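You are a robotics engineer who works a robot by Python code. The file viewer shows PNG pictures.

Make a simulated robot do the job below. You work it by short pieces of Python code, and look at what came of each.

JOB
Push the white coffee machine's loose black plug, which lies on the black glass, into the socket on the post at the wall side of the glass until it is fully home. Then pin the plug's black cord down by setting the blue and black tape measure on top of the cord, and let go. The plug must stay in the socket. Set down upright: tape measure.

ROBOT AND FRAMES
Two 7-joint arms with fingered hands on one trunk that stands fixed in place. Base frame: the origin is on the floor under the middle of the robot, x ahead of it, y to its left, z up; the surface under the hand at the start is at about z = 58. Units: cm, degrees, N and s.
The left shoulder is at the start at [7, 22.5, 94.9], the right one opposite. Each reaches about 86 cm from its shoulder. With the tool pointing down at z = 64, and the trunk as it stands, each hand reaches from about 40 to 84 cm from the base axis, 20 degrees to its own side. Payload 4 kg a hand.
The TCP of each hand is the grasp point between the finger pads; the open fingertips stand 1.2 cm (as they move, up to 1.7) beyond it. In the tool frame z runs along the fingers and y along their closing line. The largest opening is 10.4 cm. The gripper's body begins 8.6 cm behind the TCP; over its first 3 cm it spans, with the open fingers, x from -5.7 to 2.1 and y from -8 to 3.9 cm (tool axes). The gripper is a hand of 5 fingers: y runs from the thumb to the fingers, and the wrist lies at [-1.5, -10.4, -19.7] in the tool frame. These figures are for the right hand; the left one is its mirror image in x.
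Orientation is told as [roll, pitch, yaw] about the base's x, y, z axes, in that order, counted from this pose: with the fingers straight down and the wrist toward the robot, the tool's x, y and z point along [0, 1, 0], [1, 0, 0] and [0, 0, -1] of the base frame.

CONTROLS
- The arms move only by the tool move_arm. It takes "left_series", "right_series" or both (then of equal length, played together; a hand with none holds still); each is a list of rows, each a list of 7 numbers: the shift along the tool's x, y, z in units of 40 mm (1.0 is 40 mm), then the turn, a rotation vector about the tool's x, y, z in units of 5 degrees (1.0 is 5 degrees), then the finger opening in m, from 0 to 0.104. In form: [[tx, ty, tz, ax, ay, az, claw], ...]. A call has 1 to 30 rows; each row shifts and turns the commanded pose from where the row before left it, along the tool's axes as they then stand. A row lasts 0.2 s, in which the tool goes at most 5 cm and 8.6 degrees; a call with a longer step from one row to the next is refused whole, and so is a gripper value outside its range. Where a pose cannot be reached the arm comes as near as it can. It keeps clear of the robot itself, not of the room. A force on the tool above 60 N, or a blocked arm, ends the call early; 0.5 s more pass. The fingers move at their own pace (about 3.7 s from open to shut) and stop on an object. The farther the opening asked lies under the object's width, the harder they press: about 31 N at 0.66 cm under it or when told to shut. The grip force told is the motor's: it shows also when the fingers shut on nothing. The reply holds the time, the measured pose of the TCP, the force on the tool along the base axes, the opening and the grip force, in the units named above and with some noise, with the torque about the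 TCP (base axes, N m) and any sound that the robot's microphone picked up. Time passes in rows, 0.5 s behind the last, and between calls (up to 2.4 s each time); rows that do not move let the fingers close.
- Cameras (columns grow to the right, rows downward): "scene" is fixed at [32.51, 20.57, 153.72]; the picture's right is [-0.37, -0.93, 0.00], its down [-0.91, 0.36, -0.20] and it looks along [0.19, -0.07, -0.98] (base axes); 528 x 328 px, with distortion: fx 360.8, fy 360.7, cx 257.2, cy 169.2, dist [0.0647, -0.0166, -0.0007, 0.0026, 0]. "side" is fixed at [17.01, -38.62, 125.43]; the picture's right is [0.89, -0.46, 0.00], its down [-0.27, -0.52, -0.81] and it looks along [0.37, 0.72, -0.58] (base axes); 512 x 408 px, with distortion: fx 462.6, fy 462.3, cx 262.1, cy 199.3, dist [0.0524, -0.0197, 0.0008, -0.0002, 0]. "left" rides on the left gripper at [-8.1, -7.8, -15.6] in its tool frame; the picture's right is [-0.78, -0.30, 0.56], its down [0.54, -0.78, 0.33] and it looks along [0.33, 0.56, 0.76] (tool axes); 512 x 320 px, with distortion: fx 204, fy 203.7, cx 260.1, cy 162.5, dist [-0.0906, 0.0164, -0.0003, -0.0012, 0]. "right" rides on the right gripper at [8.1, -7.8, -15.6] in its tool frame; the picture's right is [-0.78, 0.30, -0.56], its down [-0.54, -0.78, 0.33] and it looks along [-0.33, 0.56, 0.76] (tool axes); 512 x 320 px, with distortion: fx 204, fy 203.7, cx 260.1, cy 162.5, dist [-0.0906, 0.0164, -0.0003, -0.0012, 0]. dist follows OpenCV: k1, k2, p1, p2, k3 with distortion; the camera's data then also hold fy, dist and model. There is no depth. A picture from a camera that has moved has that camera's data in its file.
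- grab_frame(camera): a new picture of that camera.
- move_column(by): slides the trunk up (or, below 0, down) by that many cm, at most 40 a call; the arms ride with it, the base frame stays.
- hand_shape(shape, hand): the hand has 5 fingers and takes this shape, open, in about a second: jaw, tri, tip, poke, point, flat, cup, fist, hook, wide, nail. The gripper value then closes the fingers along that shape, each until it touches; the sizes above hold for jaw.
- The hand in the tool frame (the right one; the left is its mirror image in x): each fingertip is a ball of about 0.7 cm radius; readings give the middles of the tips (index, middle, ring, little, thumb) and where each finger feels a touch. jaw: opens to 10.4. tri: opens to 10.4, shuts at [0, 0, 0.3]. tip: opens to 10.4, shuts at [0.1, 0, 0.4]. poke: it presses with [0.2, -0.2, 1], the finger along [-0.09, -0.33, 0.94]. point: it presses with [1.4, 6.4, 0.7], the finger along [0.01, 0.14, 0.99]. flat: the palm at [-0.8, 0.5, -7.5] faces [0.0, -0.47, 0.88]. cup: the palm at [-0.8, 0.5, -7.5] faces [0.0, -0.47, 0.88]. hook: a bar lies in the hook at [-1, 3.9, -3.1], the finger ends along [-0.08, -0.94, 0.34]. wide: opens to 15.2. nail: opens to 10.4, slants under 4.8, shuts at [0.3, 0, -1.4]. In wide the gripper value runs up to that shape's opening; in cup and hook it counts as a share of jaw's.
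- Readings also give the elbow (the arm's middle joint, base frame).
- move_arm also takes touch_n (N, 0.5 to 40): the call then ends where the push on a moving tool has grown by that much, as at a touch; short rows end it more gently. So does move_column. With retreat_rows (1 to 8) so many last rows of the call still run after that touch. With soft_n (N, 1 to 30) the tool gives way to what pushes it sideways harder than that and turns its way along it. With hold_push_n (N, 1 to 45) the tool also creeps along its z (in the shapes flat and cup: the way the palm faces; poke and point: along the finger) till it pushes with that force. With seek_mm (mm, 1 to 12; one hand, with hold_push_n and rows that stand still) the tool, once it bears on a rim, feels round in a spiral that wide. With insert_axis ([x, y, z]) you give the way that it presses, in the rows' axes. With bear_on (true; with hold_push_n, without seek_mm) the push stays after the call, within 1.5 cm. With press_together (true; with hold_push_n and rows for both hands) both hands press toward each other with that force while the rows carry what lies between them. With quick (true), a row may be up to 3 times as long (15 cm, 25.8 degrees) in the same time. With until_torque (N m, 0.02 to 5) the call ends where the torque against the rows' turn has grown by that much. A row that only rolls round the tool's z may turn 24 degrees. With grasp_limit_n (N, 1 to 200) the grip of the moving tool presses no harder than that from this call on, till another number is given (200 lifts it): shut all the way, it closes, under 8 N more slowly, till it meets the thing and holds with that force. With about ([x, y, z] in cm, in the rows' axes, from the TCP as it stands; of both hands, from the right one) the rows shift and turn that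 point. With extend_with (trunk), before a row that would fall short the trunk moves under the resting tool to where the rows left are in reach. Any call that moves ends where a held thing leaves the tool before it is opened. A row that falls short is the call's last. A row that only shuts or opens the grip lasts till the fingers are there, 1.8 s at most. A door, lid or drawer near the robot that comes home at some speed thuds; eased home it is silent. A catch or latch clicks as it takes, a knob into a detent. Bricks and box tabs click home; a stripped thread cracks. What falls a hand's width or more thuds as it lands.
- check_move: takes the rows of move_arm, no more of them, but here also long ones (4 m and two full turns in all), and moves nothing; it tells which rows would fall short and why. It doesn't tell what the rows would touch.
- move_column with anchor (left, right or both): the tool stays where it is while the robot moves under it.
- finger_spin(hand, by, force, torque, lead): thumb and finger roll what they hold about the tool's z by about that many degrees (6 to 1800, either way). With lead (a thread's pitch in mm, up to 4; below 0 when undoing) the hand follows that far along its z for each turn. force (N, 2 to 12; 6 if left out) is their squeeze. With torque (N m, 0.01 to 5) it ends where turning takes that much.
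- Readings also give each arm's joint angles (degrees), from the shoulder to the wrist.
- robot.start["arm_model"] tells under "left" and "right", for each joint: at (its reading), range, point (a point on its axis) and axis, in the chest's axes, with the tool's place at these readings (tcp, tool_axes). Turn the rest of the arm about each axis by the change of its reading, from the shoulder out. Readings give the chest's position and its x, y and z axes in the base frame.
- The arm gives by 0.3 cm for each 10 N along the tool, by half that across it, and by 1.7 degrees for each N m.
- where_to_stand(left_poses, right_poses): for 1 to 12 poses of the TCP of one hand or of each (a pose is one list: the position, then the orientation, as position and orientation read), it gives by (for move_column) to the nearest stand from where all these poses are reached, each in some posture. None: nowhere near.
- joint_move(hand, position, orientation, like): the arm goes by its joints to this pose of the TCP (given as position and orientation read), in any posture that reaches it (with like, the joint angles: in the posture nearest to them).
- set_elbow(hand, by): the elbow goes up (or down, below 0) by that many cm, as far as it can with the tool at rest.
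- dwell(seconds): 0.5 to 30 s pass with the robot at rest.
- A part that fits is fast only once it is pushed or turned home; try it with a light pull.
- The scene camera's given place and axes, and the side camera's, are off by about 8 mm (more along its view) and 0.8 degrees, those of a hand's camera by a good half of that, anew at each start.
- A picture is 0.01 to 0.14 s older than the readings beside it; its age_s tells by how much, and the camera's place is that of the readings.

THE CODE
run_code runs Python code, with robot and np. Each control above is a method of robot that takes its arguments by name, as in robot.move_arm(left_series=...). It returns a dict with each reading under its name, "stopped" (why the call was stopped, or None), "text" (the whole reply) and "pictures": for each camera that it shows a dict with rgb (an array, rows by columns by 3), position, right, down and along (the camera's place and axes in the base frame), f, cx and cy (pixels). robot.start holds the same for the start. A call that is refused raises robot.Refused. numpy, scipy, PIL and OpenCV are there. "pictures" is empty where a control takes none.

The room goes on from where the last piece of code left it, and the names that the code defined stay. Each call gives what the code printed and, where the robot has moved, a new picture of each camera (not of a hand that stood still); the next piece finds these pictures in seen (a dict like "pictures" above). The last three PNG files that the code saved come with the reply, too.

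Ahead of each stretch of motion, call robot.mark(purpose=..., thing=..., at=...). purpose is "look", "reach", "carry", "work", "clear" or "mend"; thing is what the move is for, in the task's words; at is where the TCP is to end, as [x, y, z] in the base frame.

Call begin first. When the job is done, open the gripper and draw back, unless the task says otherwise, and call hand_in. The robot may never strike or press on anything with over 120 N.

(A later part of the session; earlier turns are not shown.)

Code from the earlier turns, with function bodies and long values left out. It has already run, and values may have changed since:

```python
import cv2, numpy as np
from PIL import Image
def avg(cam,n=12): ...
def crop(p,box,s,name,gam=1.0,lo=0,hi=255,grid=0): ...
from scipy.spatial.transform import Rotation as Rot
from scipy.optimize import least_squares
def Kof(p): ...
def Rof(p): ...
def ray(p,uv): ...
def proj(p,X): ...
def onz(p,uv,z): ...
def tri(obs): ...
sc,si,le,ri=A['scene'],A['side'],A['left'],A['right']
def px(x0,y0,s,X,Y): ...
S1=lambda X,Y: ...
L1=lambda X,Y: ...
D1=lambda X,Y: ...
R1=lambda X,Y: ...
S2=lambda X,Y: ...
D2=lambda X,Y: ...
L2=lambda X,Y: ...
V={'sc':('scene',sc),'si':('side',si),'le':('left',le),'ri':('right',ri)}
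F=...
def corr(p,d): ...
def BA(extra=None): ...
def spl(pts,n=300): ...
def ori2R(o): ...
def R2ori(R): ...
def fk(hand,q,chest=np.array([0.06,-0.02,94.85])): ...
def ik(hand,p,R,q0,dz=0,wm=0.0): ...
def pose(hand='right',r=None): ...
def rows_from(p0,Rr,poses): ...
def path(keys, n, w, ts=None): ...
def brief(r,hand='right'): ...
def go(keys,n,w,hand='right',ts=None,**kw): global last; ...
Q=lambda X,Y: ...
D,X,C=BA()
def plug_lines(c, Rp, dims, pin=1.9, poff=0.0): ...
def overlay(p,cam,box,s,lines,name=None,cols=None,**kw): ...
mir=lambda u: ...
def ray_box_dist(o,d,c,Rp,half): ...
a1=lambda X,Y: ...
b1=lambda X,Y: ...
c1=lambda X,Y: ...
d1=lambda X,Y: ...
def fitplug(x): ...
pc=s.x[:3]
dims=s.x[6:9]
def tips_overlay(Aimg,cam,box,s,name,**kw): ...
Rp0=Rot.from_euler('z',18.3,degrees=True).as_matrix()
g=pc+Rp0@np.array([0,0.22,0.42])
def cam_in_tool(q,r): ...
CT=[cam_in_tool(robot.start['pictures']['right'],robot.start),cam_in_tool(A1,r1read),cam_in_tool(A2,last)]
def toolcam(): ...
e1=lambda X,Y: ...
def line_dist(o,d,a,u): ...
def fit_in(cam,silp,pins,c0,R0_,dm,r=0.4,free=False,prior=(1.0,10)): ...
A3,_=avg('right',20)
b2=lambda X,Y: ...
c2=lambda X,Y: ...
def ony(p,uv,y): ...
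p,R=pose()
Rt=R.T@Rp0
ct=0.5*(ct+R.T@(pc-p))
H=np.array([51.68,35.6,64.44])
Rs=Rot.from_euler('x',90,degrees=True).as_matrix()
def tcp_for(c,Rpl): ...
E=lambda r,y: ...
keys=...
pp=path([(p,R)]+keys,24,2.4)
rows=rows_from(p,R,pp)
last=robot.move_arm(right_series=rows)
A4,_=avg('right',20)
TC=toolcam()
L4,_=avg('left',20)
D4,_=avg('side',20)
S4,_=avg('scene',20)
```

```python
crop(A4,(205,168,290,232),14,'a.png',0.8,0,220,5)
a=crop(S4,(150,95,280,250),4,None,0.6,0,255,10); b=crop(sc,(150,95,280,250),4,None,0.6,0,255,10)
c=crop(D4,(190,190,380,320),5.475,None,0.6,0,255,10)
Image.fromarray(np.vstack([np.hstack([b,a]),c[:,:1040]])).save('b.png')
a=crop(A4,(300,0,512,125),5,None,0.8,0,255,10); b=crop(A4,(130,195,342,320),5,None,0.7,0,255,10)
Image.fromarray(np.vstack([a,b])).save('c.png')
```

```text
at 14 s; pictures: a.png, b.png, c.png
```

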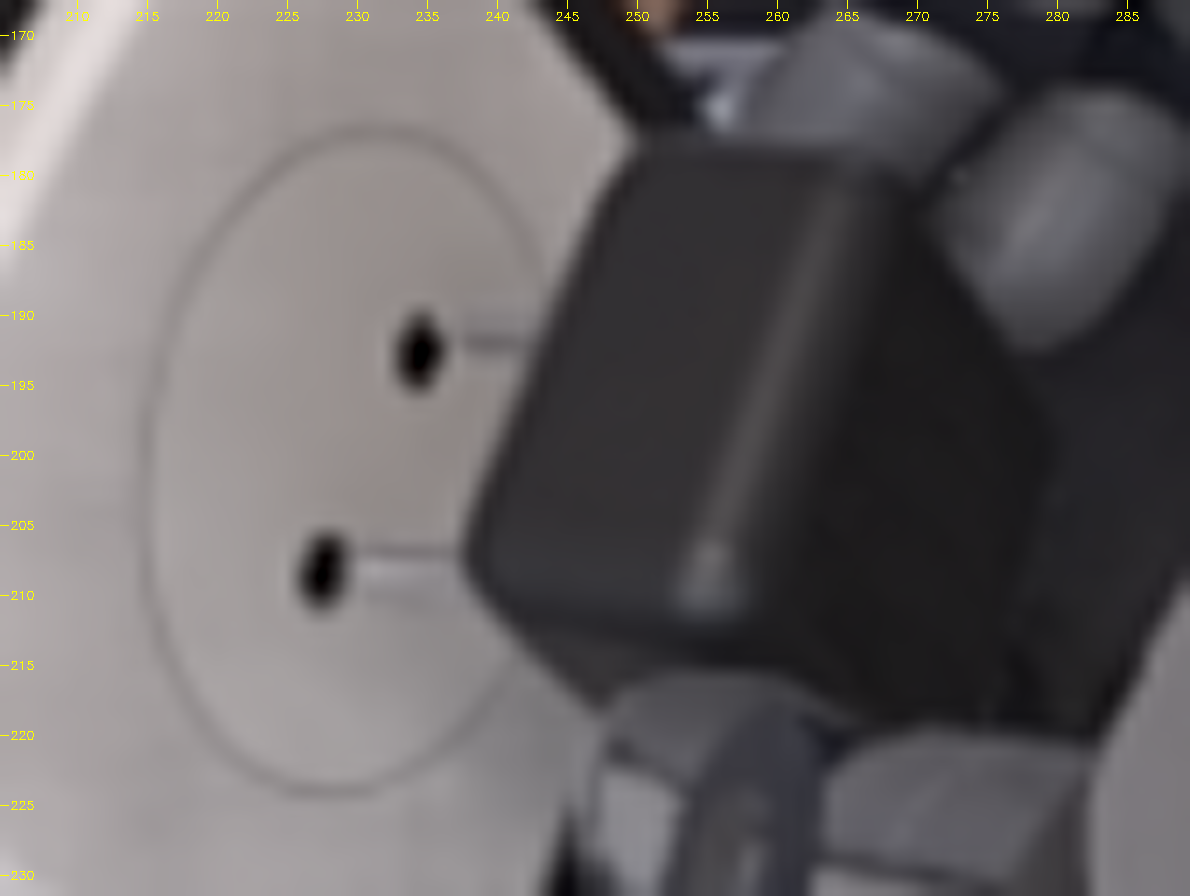

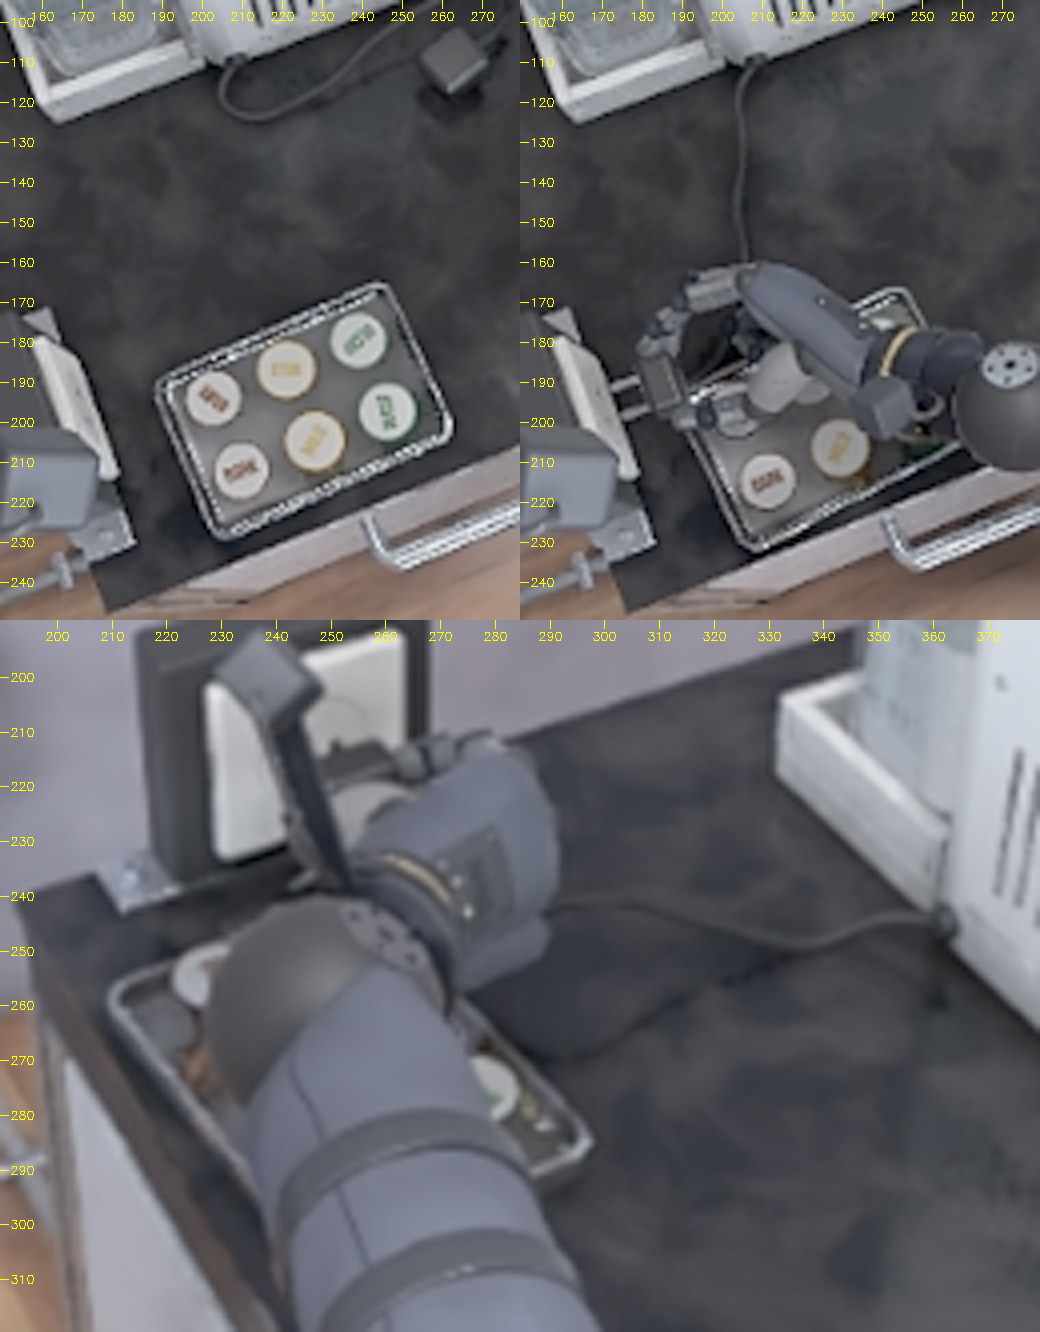

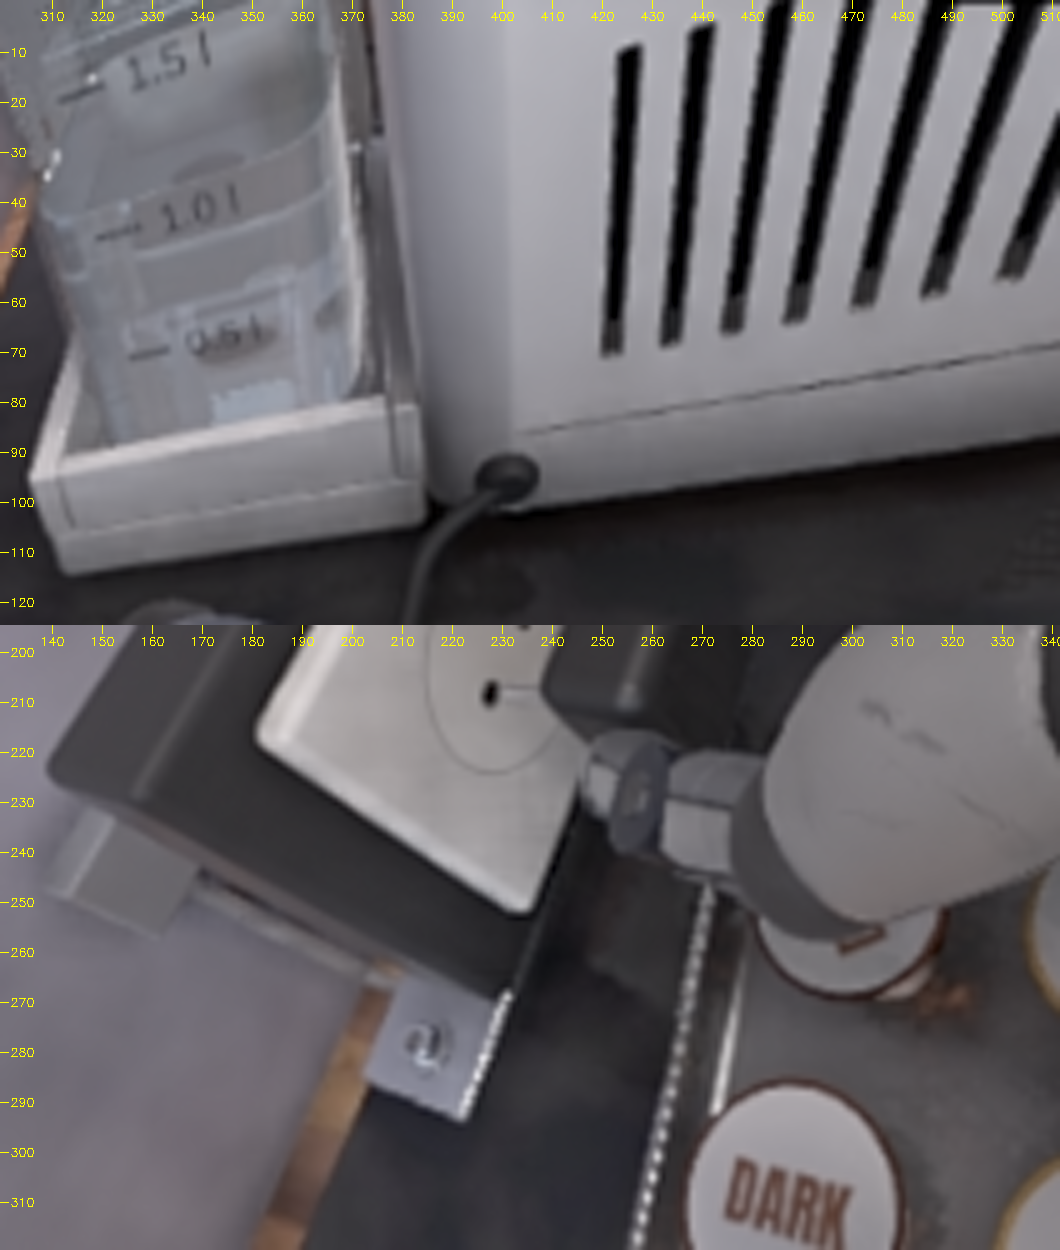

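```python
V['r4']=('right',A4)
U1=lambda X_,Y:px(300,0,5,X_,Y); U2=lambda X_,Y:px(130,195,5,X_,Y-625); U3=lambda X_,Y:px(205,168,14,X_,Y)
def dark_centroid(im,uv,rad):
    g_=im['rgb'].mean(2); yy,xx=np.mgrid[:g_.shape[0],:g_.shape[1]]
    for _ in range(3):
        m=(xx-uv[0])**2+(yy-uv[1])**2<rad**2; bg=np.percentile(g_[m],80)
        w=np.clip(bg*0.85-g_,0,None)*m; uv=((w*xx).sum()/w.sum(),(w*yy).sum()/w.sum())
    return uv
F['v1t']['r4']=U1(630,46); F['v1b']['r4']=U1(611,356); F['tankb']['r4']=U1(61,577); F['basen']['r4']=U2(466,1123); F['bolt']['r4']=U2(424,1046)
F['h1']={'si':dark_centroid(si,b2(463,542),3),'r4':dark_centroid(A4,U3(323,571),4)}
F['h2']={'si':dark_centroid(si,b2(556,513),3),'r4':dark_centroid(A4,U3(420,352),4)}
print(F['h1'],F['h2'])
D,X,C=BA(lambda X,C:[(X['h1'][2]-X['h2'][2])/.02,(X['h1'][1]-X['h2'][1])/.03])
TC=toolcam()
a=crop(L4,(335,190,375,222),24,None,0.7,0,255,5); b=crop(S4,(163,180,203,205),24,None,0.7,0,255,5)
Image.fromarray(np.vstack([a,b])).save('a.png')
print(L4['position'],le['position'],L4['along'],le['along'])
print(cv2.phaseCorrelate(le['rgb'][170:270,280:340].mean(2).astype(np.float64),L4['rgb'][170:270,280:340].mean(2).astype(np.float64)))
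```

```text
{'si': (np.float64(243.1874378281629), np.float64(214.71182054899555)), 'r4': (np.float64(227.68496744375562), np.float64(208.27872751625006))} {'si': (np.float64(250.7574138761934), np.float64(212.31485261963024)), 'r4': (np.float64(234.56595576587324), np.float64(192.72432785963858))}
cost 31.280923989688386
scene [ 0.31 -0.49  0.86  0.07 -0.01  0.26]
side [ 0.06 -0.48  0.1   0.35 -0.01  0.22]
left [-0.06  0.12  0.08  0.01 -0.07 -0.08]
right [-0.38  0.22  0.32 -0.27 -0.89 -0.4 ]
screwM [71.11 18.19 72.21] {'sc': [0.1, -0.5], 'le': [0.0, 0.2], 'si': [0.3, 0.0], 'ri': [-0.3, 0.3], 'r1': [0.0, -0.1]}
screwT [71.11 18.19 82.11] {'sc': [0.1, -0.2], 'le': [0.2, 0.1], 'r1': [0.0, -0.1]}
screwB [71.2  -8.33 62.19] {'sc': [0.1, 0.0], 'le': [-0.1, 0.0], 'ri': [0.0, 0.0]}
screwTR [71.2  -8.34 82.11] {'sc': [-0.1, -0.1], 'ri': [-0.1, 0.1]}
v1t [71.08 16.74 70.22] {'sc': [0.0, -0.0], 'le': [-0.0, -0.1], 'si': [-0.0, 0.1], 'ri': [0.0, 0.2], 'r1': [-0.0, 0.1], 'r4': [-0.2, -0.1]}
v1b [71.16 16.73 63.32] {'sc': [0.2, 0.4], 'le': [0.2, -0.3], 'si': [-0.1, -0.4], 'ri': [0.3, -0.3], 'r1': [-0.1, 0.2], 'r4': [-0.3, 0.0]}
v9t [71.11  7.21 70.21] {'sc': [0.0, 0.0], 'le': [-0.1, -0.1], 'si': [-0.1, 0.1], 'ri': [-0.1, -0.2], 'r1': [0.0, 0.2]}
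v9b [71.33  7.19 63.18] {'sc': [-0.3, 0.5], 'le': [-0.2, -0.3], 'si': [0.1, -0.2], 'ri': [0.1, 0.6]}
tankb [72.04 32.01 58.38] {'sc': [-0.3, -0.1], 'le': [0.2, 0.1], 'si': [-0.1, 0.4], 'ri': [-0.2, -0.6], 'r4': [0.5, -0.0]}
seam [71.27  7.   83.78] {'sc': [-0.0, 0.4], 'ri': [0.2, -0.1]}
p1 [49.67 28.37 61.38] {'sc': [0.1, -0.1], 'si': [0.0, -0.1], 'le': [0.0, 0.1]}
p2 [49.69 23.38 61.38] {'sc': [0.0, -0.1], 'si': [-0.0, 0.1], 'le': [-0.1, 0.1]}
p3 [49.7  18.4  61.38] {'sc': [0.1, -0.1], 'si': [-0.0, -0.1], 'le': [-0.0, 0.1]}
p4 [44.7  28.36 61.38] {'sc': [-0.1, -0.1], 'si': [-0.0, -0.0], 'le': [0.1, 0.0]}
p5 [44.74 23.35 61.38] {'sc': [-0.0, -0.2], 'si': [0.0, 0.0], 'le': [-0.0, 0.1]}
p6 [44.72 18.37 61.38] {'sc': [0.1, -0.0], 'si': [-0.1, -0.0], 'le': [-0.0, -0.0]}
corner [39.77 39.73 58.03] {'sc': [0.4, 0.1], 'si': [0.1, -0.0], 'le': [-0.3, 0.0]}
basen [43.25 36.48 58.54] {'sc': [-0.1, -0.1], 'si': [-0.1, -0.4], 'le': [-0.3, -0.2], 'r4': [0.2, 0.3]}
bolt [44.38 38.12 58.91] {'sc': [-0.4, 0.2], 'si': [0.2, 0.2], 'le': [0.7, 0.2], 'r4': [-0.1, -0.2]}
h1 [50.65 35.5  64.4 ] {'si': [-0.1, 0.0], 'r4': [0.0, -0.1]}
h2 [52.52 35.5  64.4 ] {'si': [-0.1, 0.0], 'r4': [0.0, -0.0]}
[ 40.74  29.02 113.76] [ 40.71  28.99 113.78] [ 0.55  0.33 -0.76] [ 0.55  0.33 -0.76]
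((0.022594433775889655, -0.02759701170749196), 0.975022790437789)
at 14 s; pictures: a.png
```

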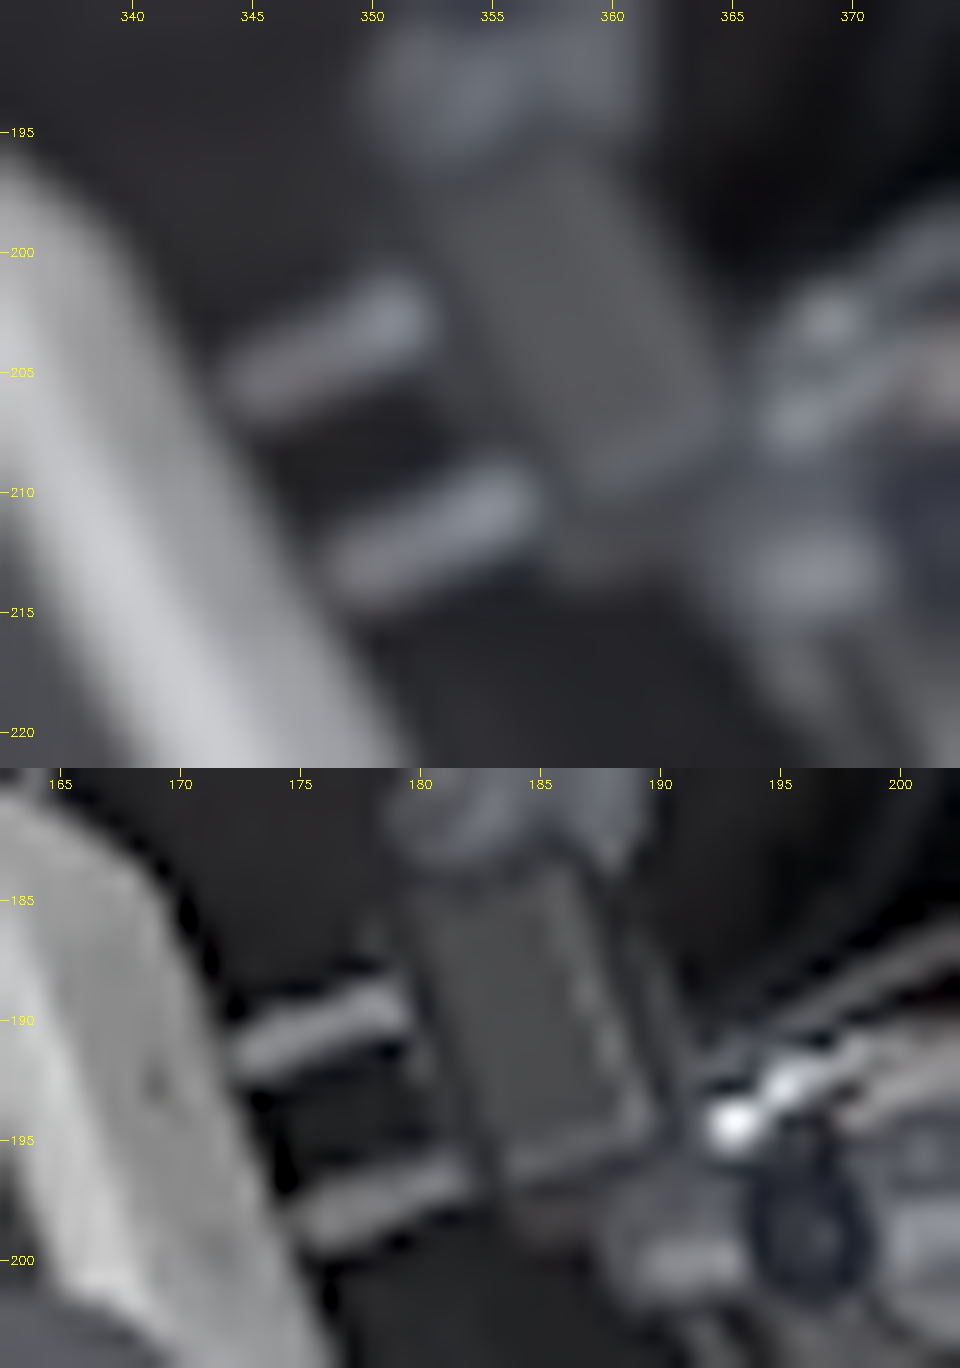

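```python
W1=lambda X_,Y:px(335,190,24,X_,Y); W2=lambda X_,Y:px(163,180,24,X_,Y-768)
tips={1:{'le':W1(226,397),'sc':W2(236,1057),'r4':U3(452,346)},-1:{'le':W1(330,584),'sc':W2(297,1228),'r4':U3(356,570)}}
for k,o in tips.items(): print(k,*tri([(C[v],uv) for v,uv in o.items()]))
onp=[(1,'le',W1(260,383)),(1,'le',W1(400,320)),(-1,'le',W1(365,570)),(-1,'le',W1(505,507)),(1,'sc',W2(260,1050)),(1,'sc',W2(385,1005)),(-1,'sc',W2(322,1222)),(-1,'sc',W2(445,1180)),(-1,'r4',U3(440,577)),(1,'r4',U3(510,349))]
s4=[U3(*u) for u in [(475,515),(505,430),(540,340),(575,260),(605,195),(640,147),(750,146),(830,155),(463,560),(490,608),(540,660),(590,706),(960,275),(1000,335),(1058,440)]]
s4r=[ray(C['r4'],uv) for uv in s4]; onr=[(s_,v,ray(C[v],uv)) for s_,v,uv in onp]
p,R=pose(); c0=p+R@ct; R0p=R@Rt
def f(x):
    c=c0+x[:3]; Rr=Rot.from_rotvec(np.radians(x[3:6])).as_matrix()@R0p; dd=np.array([3.45,3.8,2.25])+x[6:9]; rr=.4+x[9]; pl=1.9+x[10]
    k=lambda v:C[v]['f']/np.linalg.norm(c-C[v]['position'])/0.35
    out=[(ray_box_dist(o,d,c,Rr,dd/2-rr)-rr)*k('r4') for o,d in s4r]
    out+=[line_dist(o,d,c+Rr[:,0]*.94*s_,Rr[:,2])*k(v)*(1.5 if v!='r4' else 1) for s_,v,(o,d) in onr]
    for s_,o in tips.items():
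        T=c+Rr@np.array([.94*s_,0,-dd[2]/2-pl])
        for v,uv in o.items(): out+=list((proj(C[v],T)[0]-uv)/0.6)
    return np.r_[out,x[3:6]/3,x[6:]/0.1]
s=least_squares(f,np.zeros(11)); print(s.x,np.abs(s.fun).mean()); print(np.sqrt(np.diag(np.linalg.inv(s.jac.T@s.jac))))
cw=c0+s.x[:3]; Rw=Rot.from_rotvec(np.radians(s.x[3:6])).as_matrix()@R0p; dims=np.array([3.45,3.8,2.25])+s.x[6:9]; pl=1.9+s.x[10]
H=(X['h1']+X['h2'])/2
tip=cw+Rw@np.array([0,0,-dims[2]/2-pl]); print('centre',cw,'tip',tip,'H',H,'rot err',np.degrees(Rot.from_matrix(Rw@Rs.T).as_rotvec()))
overlay(A4,C['r4'],(205,168,290,232),14,plug_lines(cw,Rw,dims,pl),'a.png',None,gam=.8,hi=220,grid=5);
```

```text
1 [52.48 34.83 64.82] [[0.3, 0.6], [-0.2, -0.0], [0.7, -1.0]]
-1 [50.56 34.82 64.82] [[0.2, 0.3], [-0.1, 0.0], [0.4, -0.7]]
[-0.15  0.28 -0.18  3.19 -0.92 -0.12 -0.02 -0.   -0.01  0.01  0.06] 0.5078754654498314
[0.04 0.05 0.09 1.25 0.97 0.57 0.05 0.09 0.06 0.07 0.06]
centre [51.53 31.84 64.53] tip [51.53 34.91 64.69] H [51.58 35.5  64.4 ] rot err [ 2.99 -1.02 -0.03]
at 14 s; pictures: a.png
```

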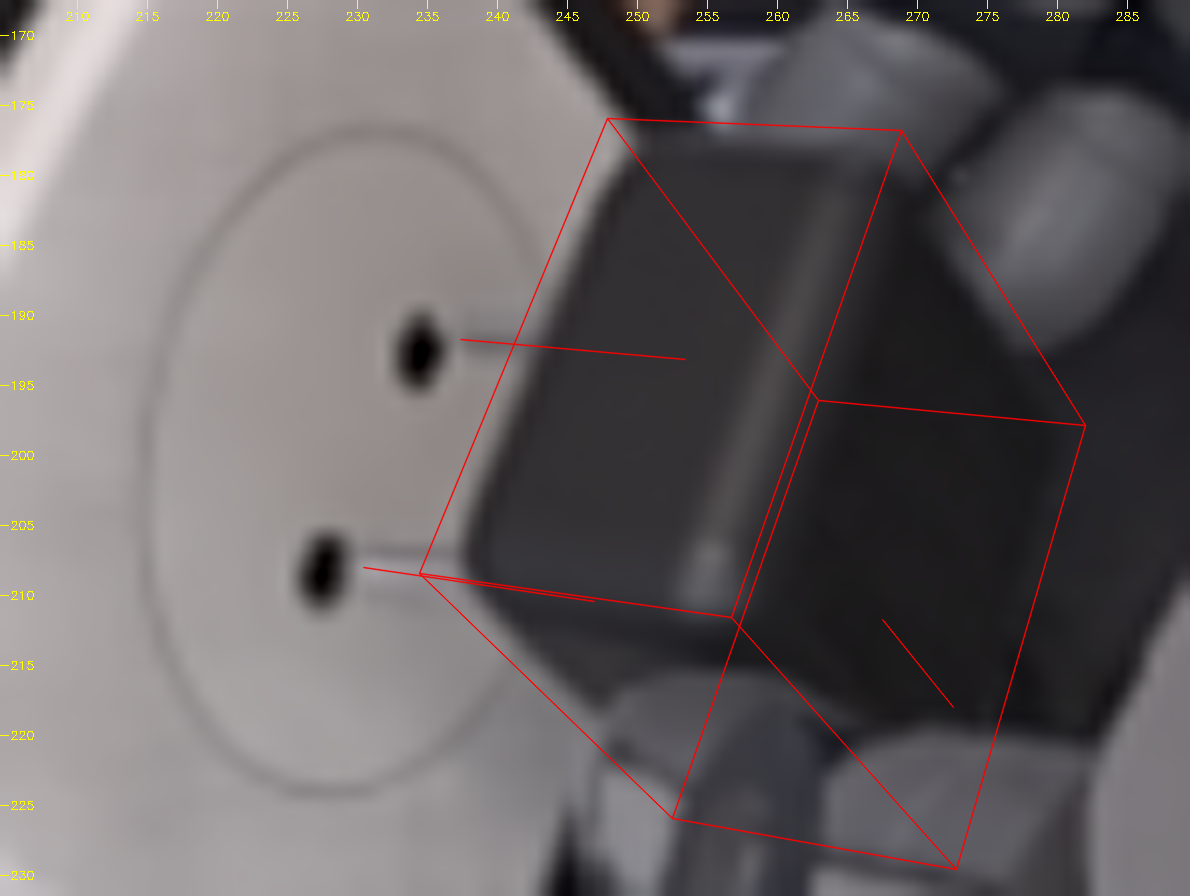

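```python
def rel(dp,rv=(0,0,0),about=None,n=4,w=1.8,hand='right',still=0,**kw):
    global last
    p,R=pose(hand); ab=p if about is None else np.array(about,float); ps=[]
    for i in range(1,n+1):
        Q_=Rot.from_rotvec(np.radians(np.array(rv,float)*i/n)).as_matrix()
        ps.append((ab+Q_@(p-ab)+np.array(dp,float)*i/n,Q_@R,w))
    ps+=[ps[-1]]*still
    last=robot.move_arm(**{hand+'_series':rows_from(p,R,ps)},**kw); brief(last,hand); return last
tip=np.array([51.53,34.87,64.75]); dp=H+[0,-0.18,0]-tip
robot.mark(purpose='carry',thing='black plug',at=[float(v) for v in pose()[0]+dp])
rel(dp,(-1.5,0.5,0),tip,n=3,w=1.8,still=2,touch_n=5)
A5,_=avg('right',20); L5,_=avg('left',20); S5,_=avg('scene',20)
crop(A5,(205,168,290,232),14,'a.png',0.8,0,220,5)
a=crop(L5,(335,190,375,222),24,None,0.7,0,255,5); b=crop(S5,(163,180,203,205),24,None,0.7,0,255,5)
Image.fromarray(np.vstack([a,b])).save('b.png')
```

```text
t 15.2 stopped None
   right_position: [51.87, 31.49, 64.78]
   right_orientation: [60.6, 0.1, 0.4]
   right_wrist_force: [1.0, -0.7, -0.9]
   right_mean force: [0.57, -1.03, -0.96]
   right_wrist_torque: [-0.04, 0.01, -0.02]
   right_width: 2.45
   right_grasp_force: 30.4
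   right_shape: tri
   right_fingertips: [[0.76, 2.08, 0.43], [-0.89, 2.2, 0.35], [-2.46, -0.39, -6.52], [-3.61, -0.48, -7.04], [-0.02, -2.3, 0.29]]
   right_touch: [[0.79, 1.73, 0.4], [-0.9, 1.85, 0.39], -, -, [-0.05, -1.8, 0.29]]
   right_joint angles: [55.1, -7.1, -86.4, 71.3, 2.1, -34.0, 130.9]
   right_elbow: [33.65, -16.41, 76.46]
   right joints allow a turn about the tool's z of: [50.0, -50.0]
   chest position: [0.07, -0.01, 94.89]
at 15 s; pictures: scene, right, side, a.png, b.png
```

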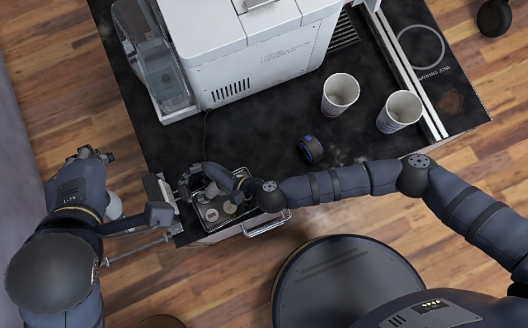

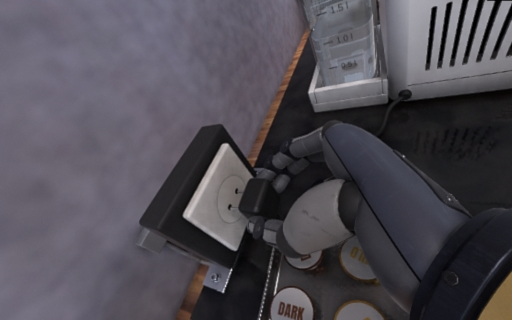

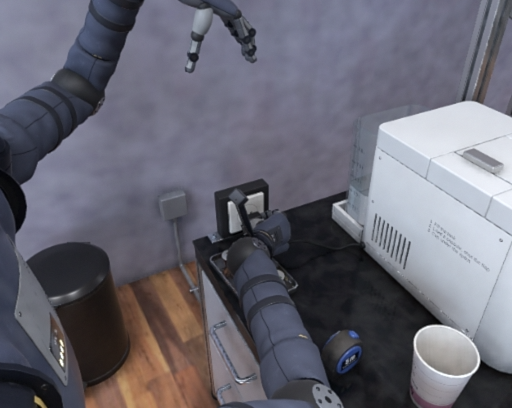

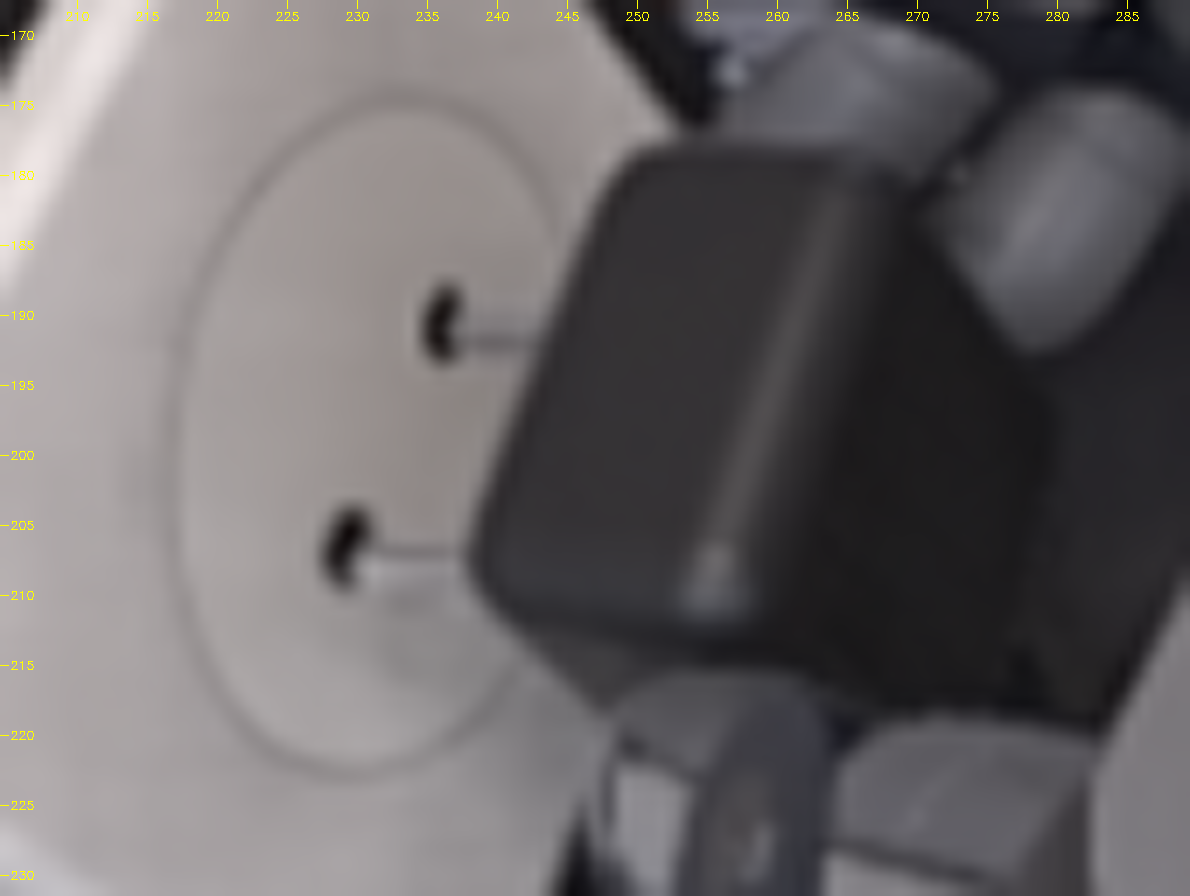

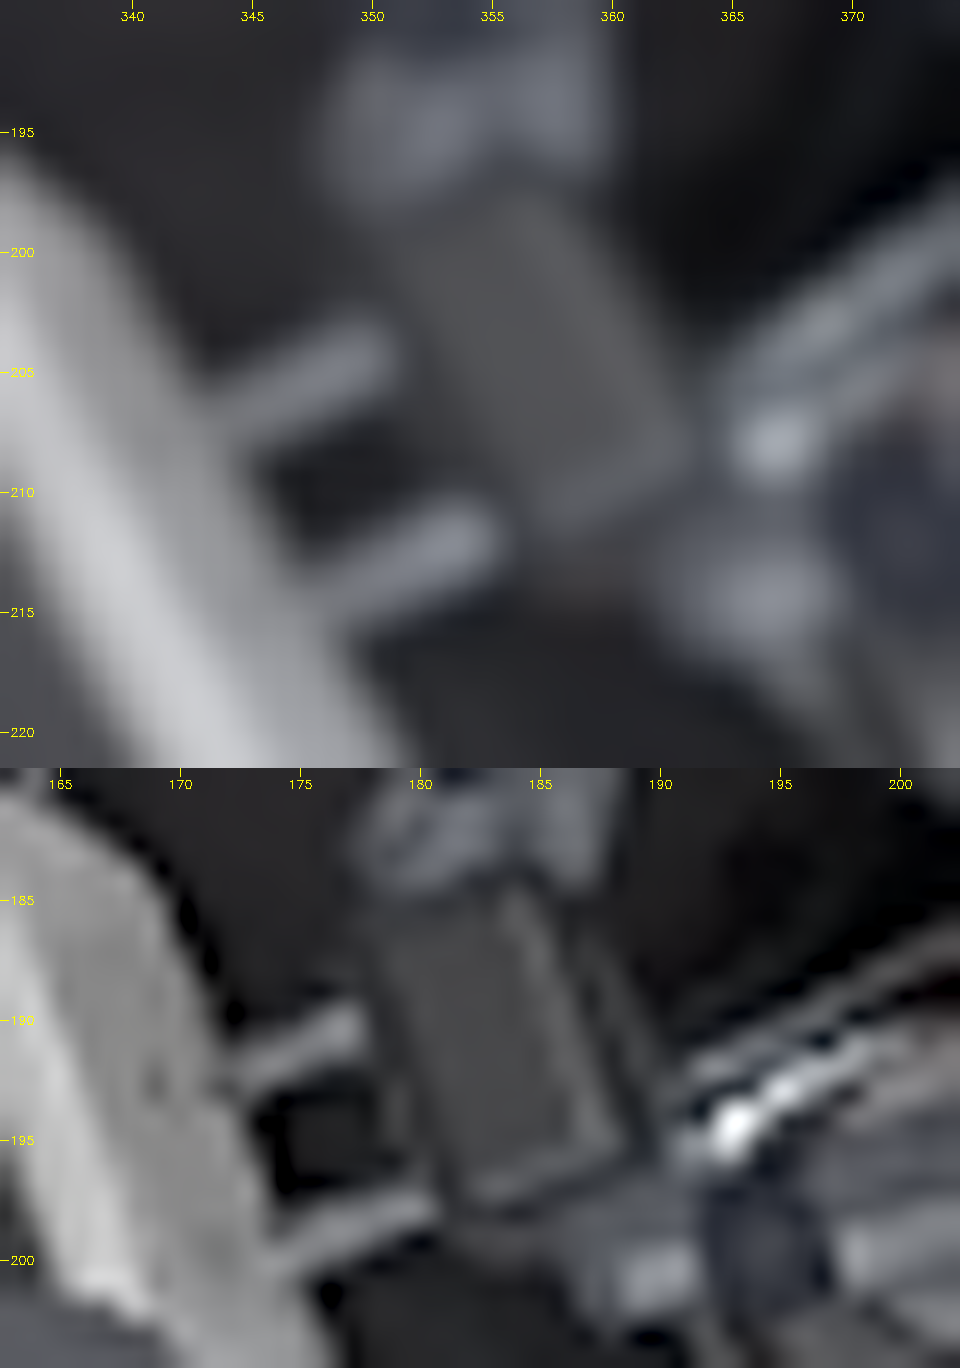

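```python
p,R=pose()
o=np.array([0.12,0,0.06])
ps=[(p+o+[0,y,0],R,1.8) for y in (0.02,0.1,0.25,0.4,0.55,0.7,0.85,1.0)]
robot.mark(purpose='work',thing='black plug into the socket',at=[float(v) for v in p+o+[0,2.1,0]])
last=robot.move_arm(right_series=rows_from(p,R,ps),touch_n=7); brief(last)
A6,_=avg('right',20); L6,_=avg('left',20); S6,_=avg('scene',20)
crop(A6,(205,168,290,232),14,'a.png',0.8,0,220,5)
a=crop(L6,(335,190,375,222),24,None,0.7,0,255,5); b=crop(S6,(163,180,203,205),24,None,0.7,0,255,5)
Image.fromarray(np.vstack([a,b])).save('b.png')
```

```text
t 17.4 stopped stopped in row 8 (right hand): the force on the tool changed by as much as was asked; the commanded pose now lies on the row's line, as far along as the tool got
   right_position: [51.95, 32.06, 64.87]
   right_orientation: [60.4, 0.2, 0.1]
   right_wrist_force: [0.3, -1.5, -1.3]
   right_wrist_torque: [-0.06, 0.01, -0.05]
   right_width: 2.45
   right_grasp_force: 31.0
   right_shape: tri
   right_fingertips: [[0.76, 2.08, 0.43], [-0.89, 2.2, 0.35], [-2.46, -0.39, -6.52], [-3.61, -0.48, -7.04], [-0.02, -2.3, 0.29]]
   right_touch: [[0.77, 1.76, 0.41], [-0.95, 1.85, 0.39], -, -, [0.04, -1.85, 0.28]]
   right_joint angles: [55.1, -8.1, -86.1, 69.9, 2.3, -33.9, 130.4]
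   right_elbow: [33.6, -15.58, 76.62]
   right joints allow a turn about the tool's z of: [50.0, -40.0]
   chest position: [0.07, -0.03, 94.89]
   stopped in row 8 (right hand): the force on the tool changed by as much as was asked; the commanded pose now lies on the row's line, as far along as the tool got
at 17 s; pictures: scene, right, side, a.png, b.png
```

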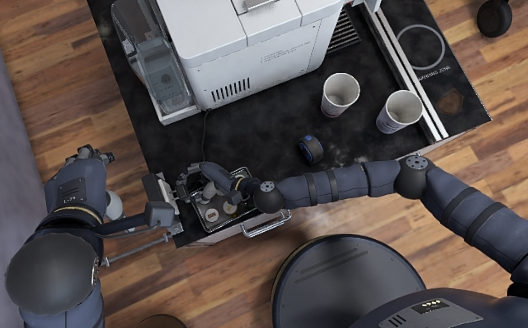

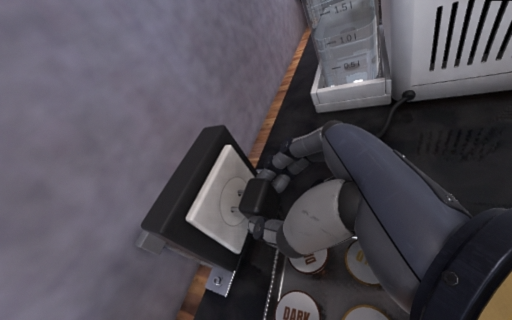

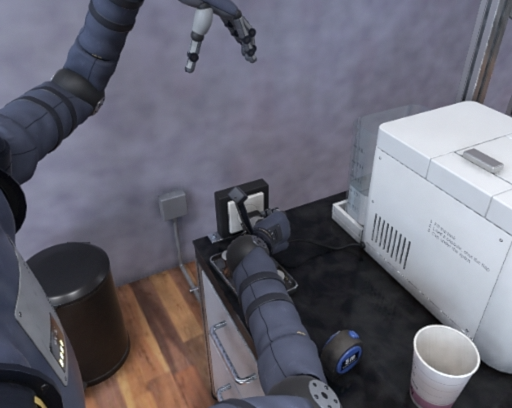

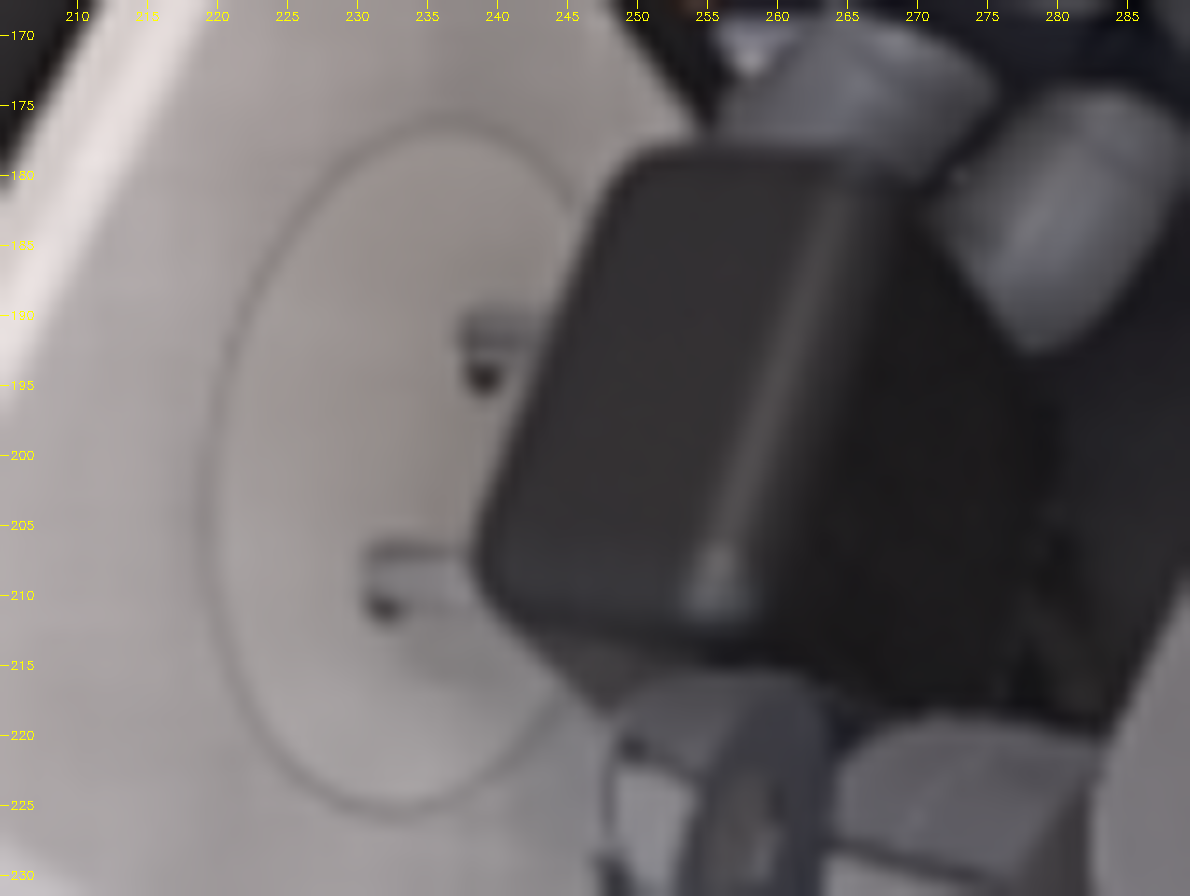

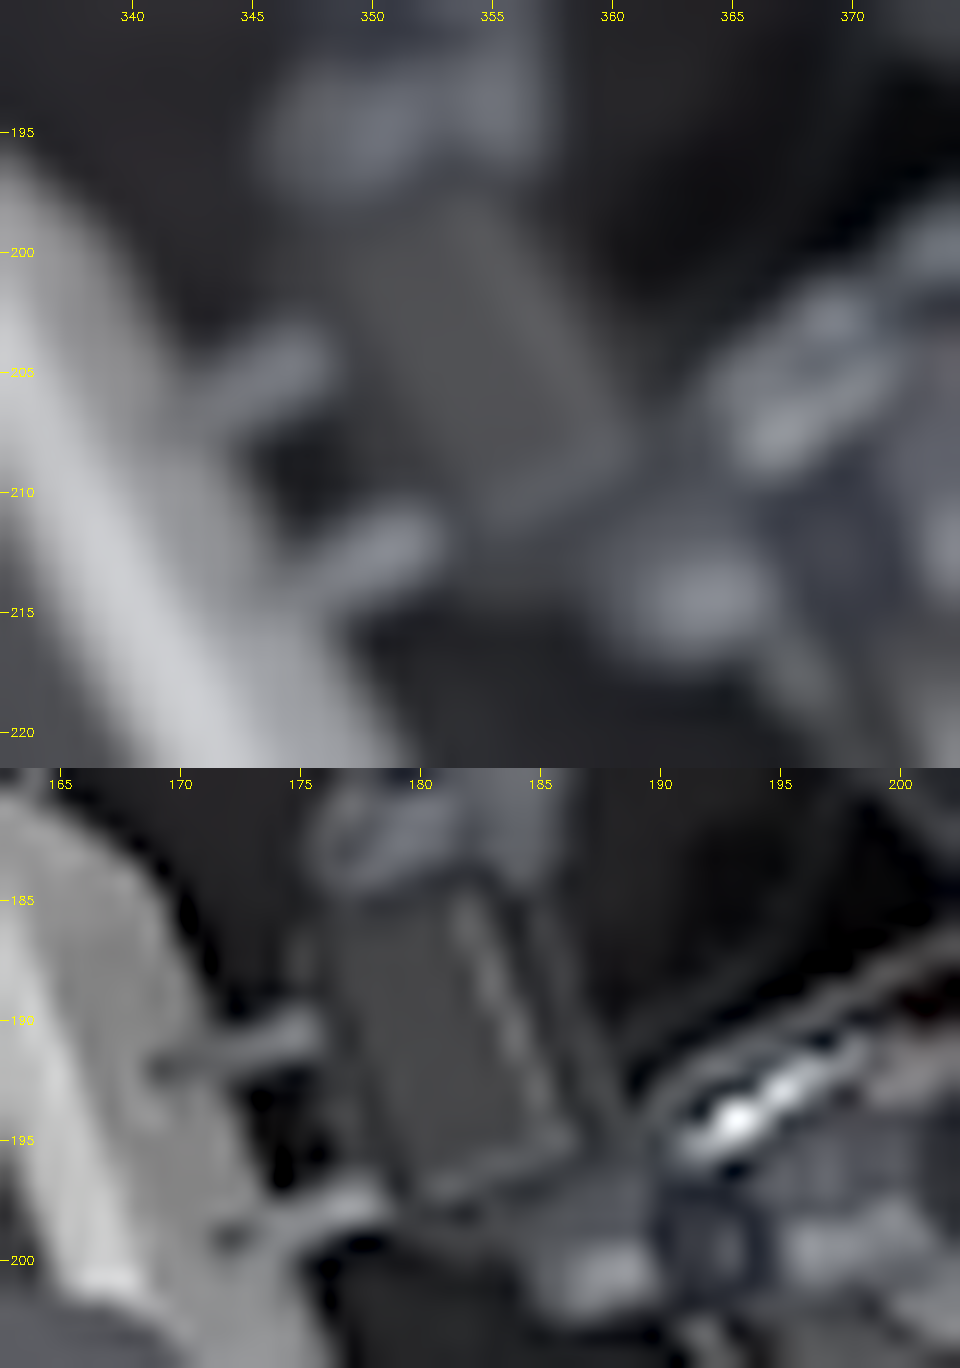

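```python
from scipy.ndimage import map_coordinates
from scipy.optimize import minimize
def ring_fit(Aimg,rad=None):
    cam=corr(Aimg,D['right']); g_=Aimg['rgb'].mean(2)
    an=np.radians(np.linspace(-15,200,90))
    def sc_(x):
        r_=rad or x[2]
        def I(rr):
            P_=H+np.c_[x[0]+rr*np.cos(an),0*an,x[1]+rr*np.sin(an)]; uv=proj(cam,P_)
            return map_coordinates(g_,[uv[:,1],uv[:,0]],order=3)
        return (I(r_)-.5*(I(r_+.2)+I(r_-.2))).mean()
    b=min([minimize(sc_,[a,b_,2.6],method='Nelder-Mead',options={'initial_simplex':np.array([[a,b_,2.6],[a+.08,b_,2.6],[a,b_+.08,2.6],[a,b_,2.68]])}) for a in(-.1,.1) for b_ in(-.1,.1)],key=lambda s:s.fun)
    return cam,b.x,b.fun
cam4,x4,f4=ring_fit(A4); print(x4,f4)
cam6,x6,f6=ring_fit(A6,x4[2]); print(x6,f6)
sh=np.array([x6[0]-x4[0],0,x6[1]-x4[1]])
print(proj(cam6,[X['h1']+sh,X['h2']+sh]))
print('J',[proj(cam6,H+e)[0]-proj(cam6,H)[0] for e in np.eye(3)])
im=crop(A6,(222,182,252,218),28,None,0.8,40,200,5)
for h in(X['h1'],X['h2']):
    an=np.linspace(0,2*np.pi,40); uv=(proj(cam6,h+sh+.28*np.c_[np.cos(an),0*an,np.sin(an)])-[222,182]+.5)*28
    cv2.polylines(im,[uv.round().astype(np.int32)],True,(255,0,0),1,cv2.LINE_AA)
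Image.fromarray(im).save('a.png')
```

```text
[-0.   -0.01  2.45] -14.359305381774902
[-0.09  0.02  2.57] -13.219581604003906
[[232.29 208.92]
 [239.2  192.73]]
J [array([ 3.59, -8.41]), array([-7.68, -0.81]), array([-4.95, -5.13])]
at 17 s; pictures: a.png
```

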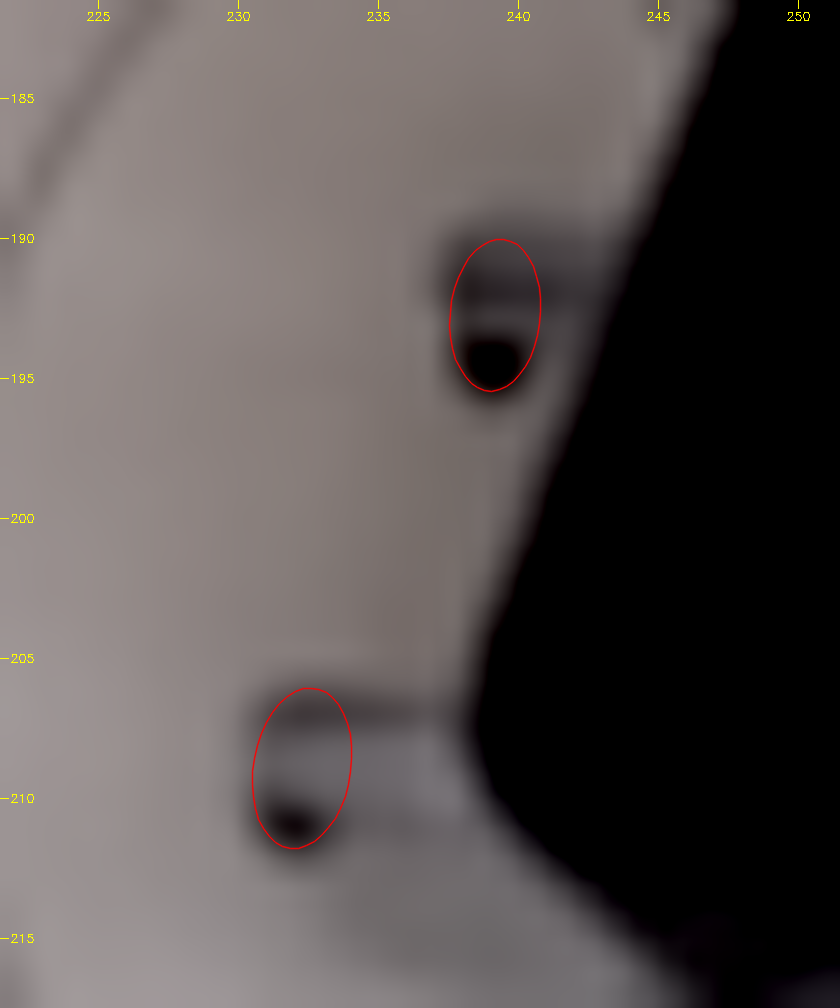

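```python
robot.mark(purpose='work',thing='black plug into the socket',at=[51.9,34.0,64.7])
rel([-0.05,-0.02,-0.14],n=1,w=1.8)
p,R=pose(); ax=[float(v) for v in R.T@np.array([0,1,0])]; y_touch=32.06
last=robot.move_arm(right_series=[[0,0,0,0,0,0,0.018]]*10,hold_push_n=25,seek_mm=2.5,insert_axis=ax); brief(last)
def look(n=20):
    global An,Ln,Sn,Dn
    An,_=avg('right',n); Ln,_=avg('left',n); Sn,_=avg('scene',n); Dn,_=avg('side',n)
def plugpics():
    look()
    crop(An,(215,160,300,240),12,'a.png',0.7,0,200,5)
    a=crop(Ln,(328,190,368,222),24,None,0.7,0,255,5); b=crop(Sn,(156,180,196,205),24,None,0.7,0,255,5)
    Image.fromarray(np.vstack([a,b])).save('b.png')
plugpics()
```

```text
t 17.9 stopped None
   right_position: [51.91, 31.92, 64.72]
   right_orientation: [60.4, 0.1, 0.1]
   right_wrist_force: [-0.3, -1.4, 0.0]
   right_wrist_torque: [-0.03, -0.03, -0.06]
   right_width: 2.45
   right_grasp_force: 30.5
   right_shape: tri
   right_fingertips: [[0.76, 2.08, 0.43], [-0.89, 2.2, 0.35], [-2.46, -0.39, -6.52], [-3.61, -0.48, -7.04], [-0.02, -2.3, 0.29]]
   right_touch: [[0.77, 1.81, 0.46], [-0.88, 1.85, 0.39], -, -, [-0.03, -1.78, 0.24]]
   right_joint angles: [54.8, -8.1, -86.0, 69.9, 2.0, -33.9, 130.5]
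   right_elbow: [33.55, -15.83, 76.42]
   right joints allow a turn about the tool's z of: [50.0, -40.0]
   chest position: [0.06, -0.02, 94.9]
t 24.9 stopped stopped in row 10 (right hand): it sank and bears again, or is held from two sides; the commanded pose is now the measured one
   right_position: [52.22, 33.64, 64.62]
   right_orientation: [57.3, 4.3, 1.6]
   right_wrist_force: [-0.5, -6.9, 0.8]
   right_mean force: [0.95, -9.91, -0.08]
   right_wrist_torque: [0.0, 0.01, -0.01]
   right_width: 2.44
   right_grasp_force: 31.1
   right_shape: tri
   right_fingertips: [[0.76, 2.08, 0.43], [-0.89, 2.2, 0.35], [-2.46, -0.39, -6.52], [-3.61, -0.48, -7.04], [-0.2, -2.35, 0.35]]
   right_touch: [[0.79, 1.7, 0.31], [-0.87, 1.77, 0.4], -, -, [-0.13, -1.95, 0.31]]
   right_joint angles: [59.0, -12.0, -87.4, 64.1, 15.5, -33.6, 123.4]
   right_elbow: [34.49, -13.6, 78.71]
   right joints allow a turn about the tool's z of: [30.0, -50.0]
   the right tool went since the first touch: [0.26, 1.2, 0.08]
   chest position: [-0.12, -0.1, 94.91]
   stopped in row 10 (right hand): it sank and bears again, or is held from two sides; the commanded pose is now the measured one
at 25 s; pictures: scene, right, side, a.png, b.png
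```

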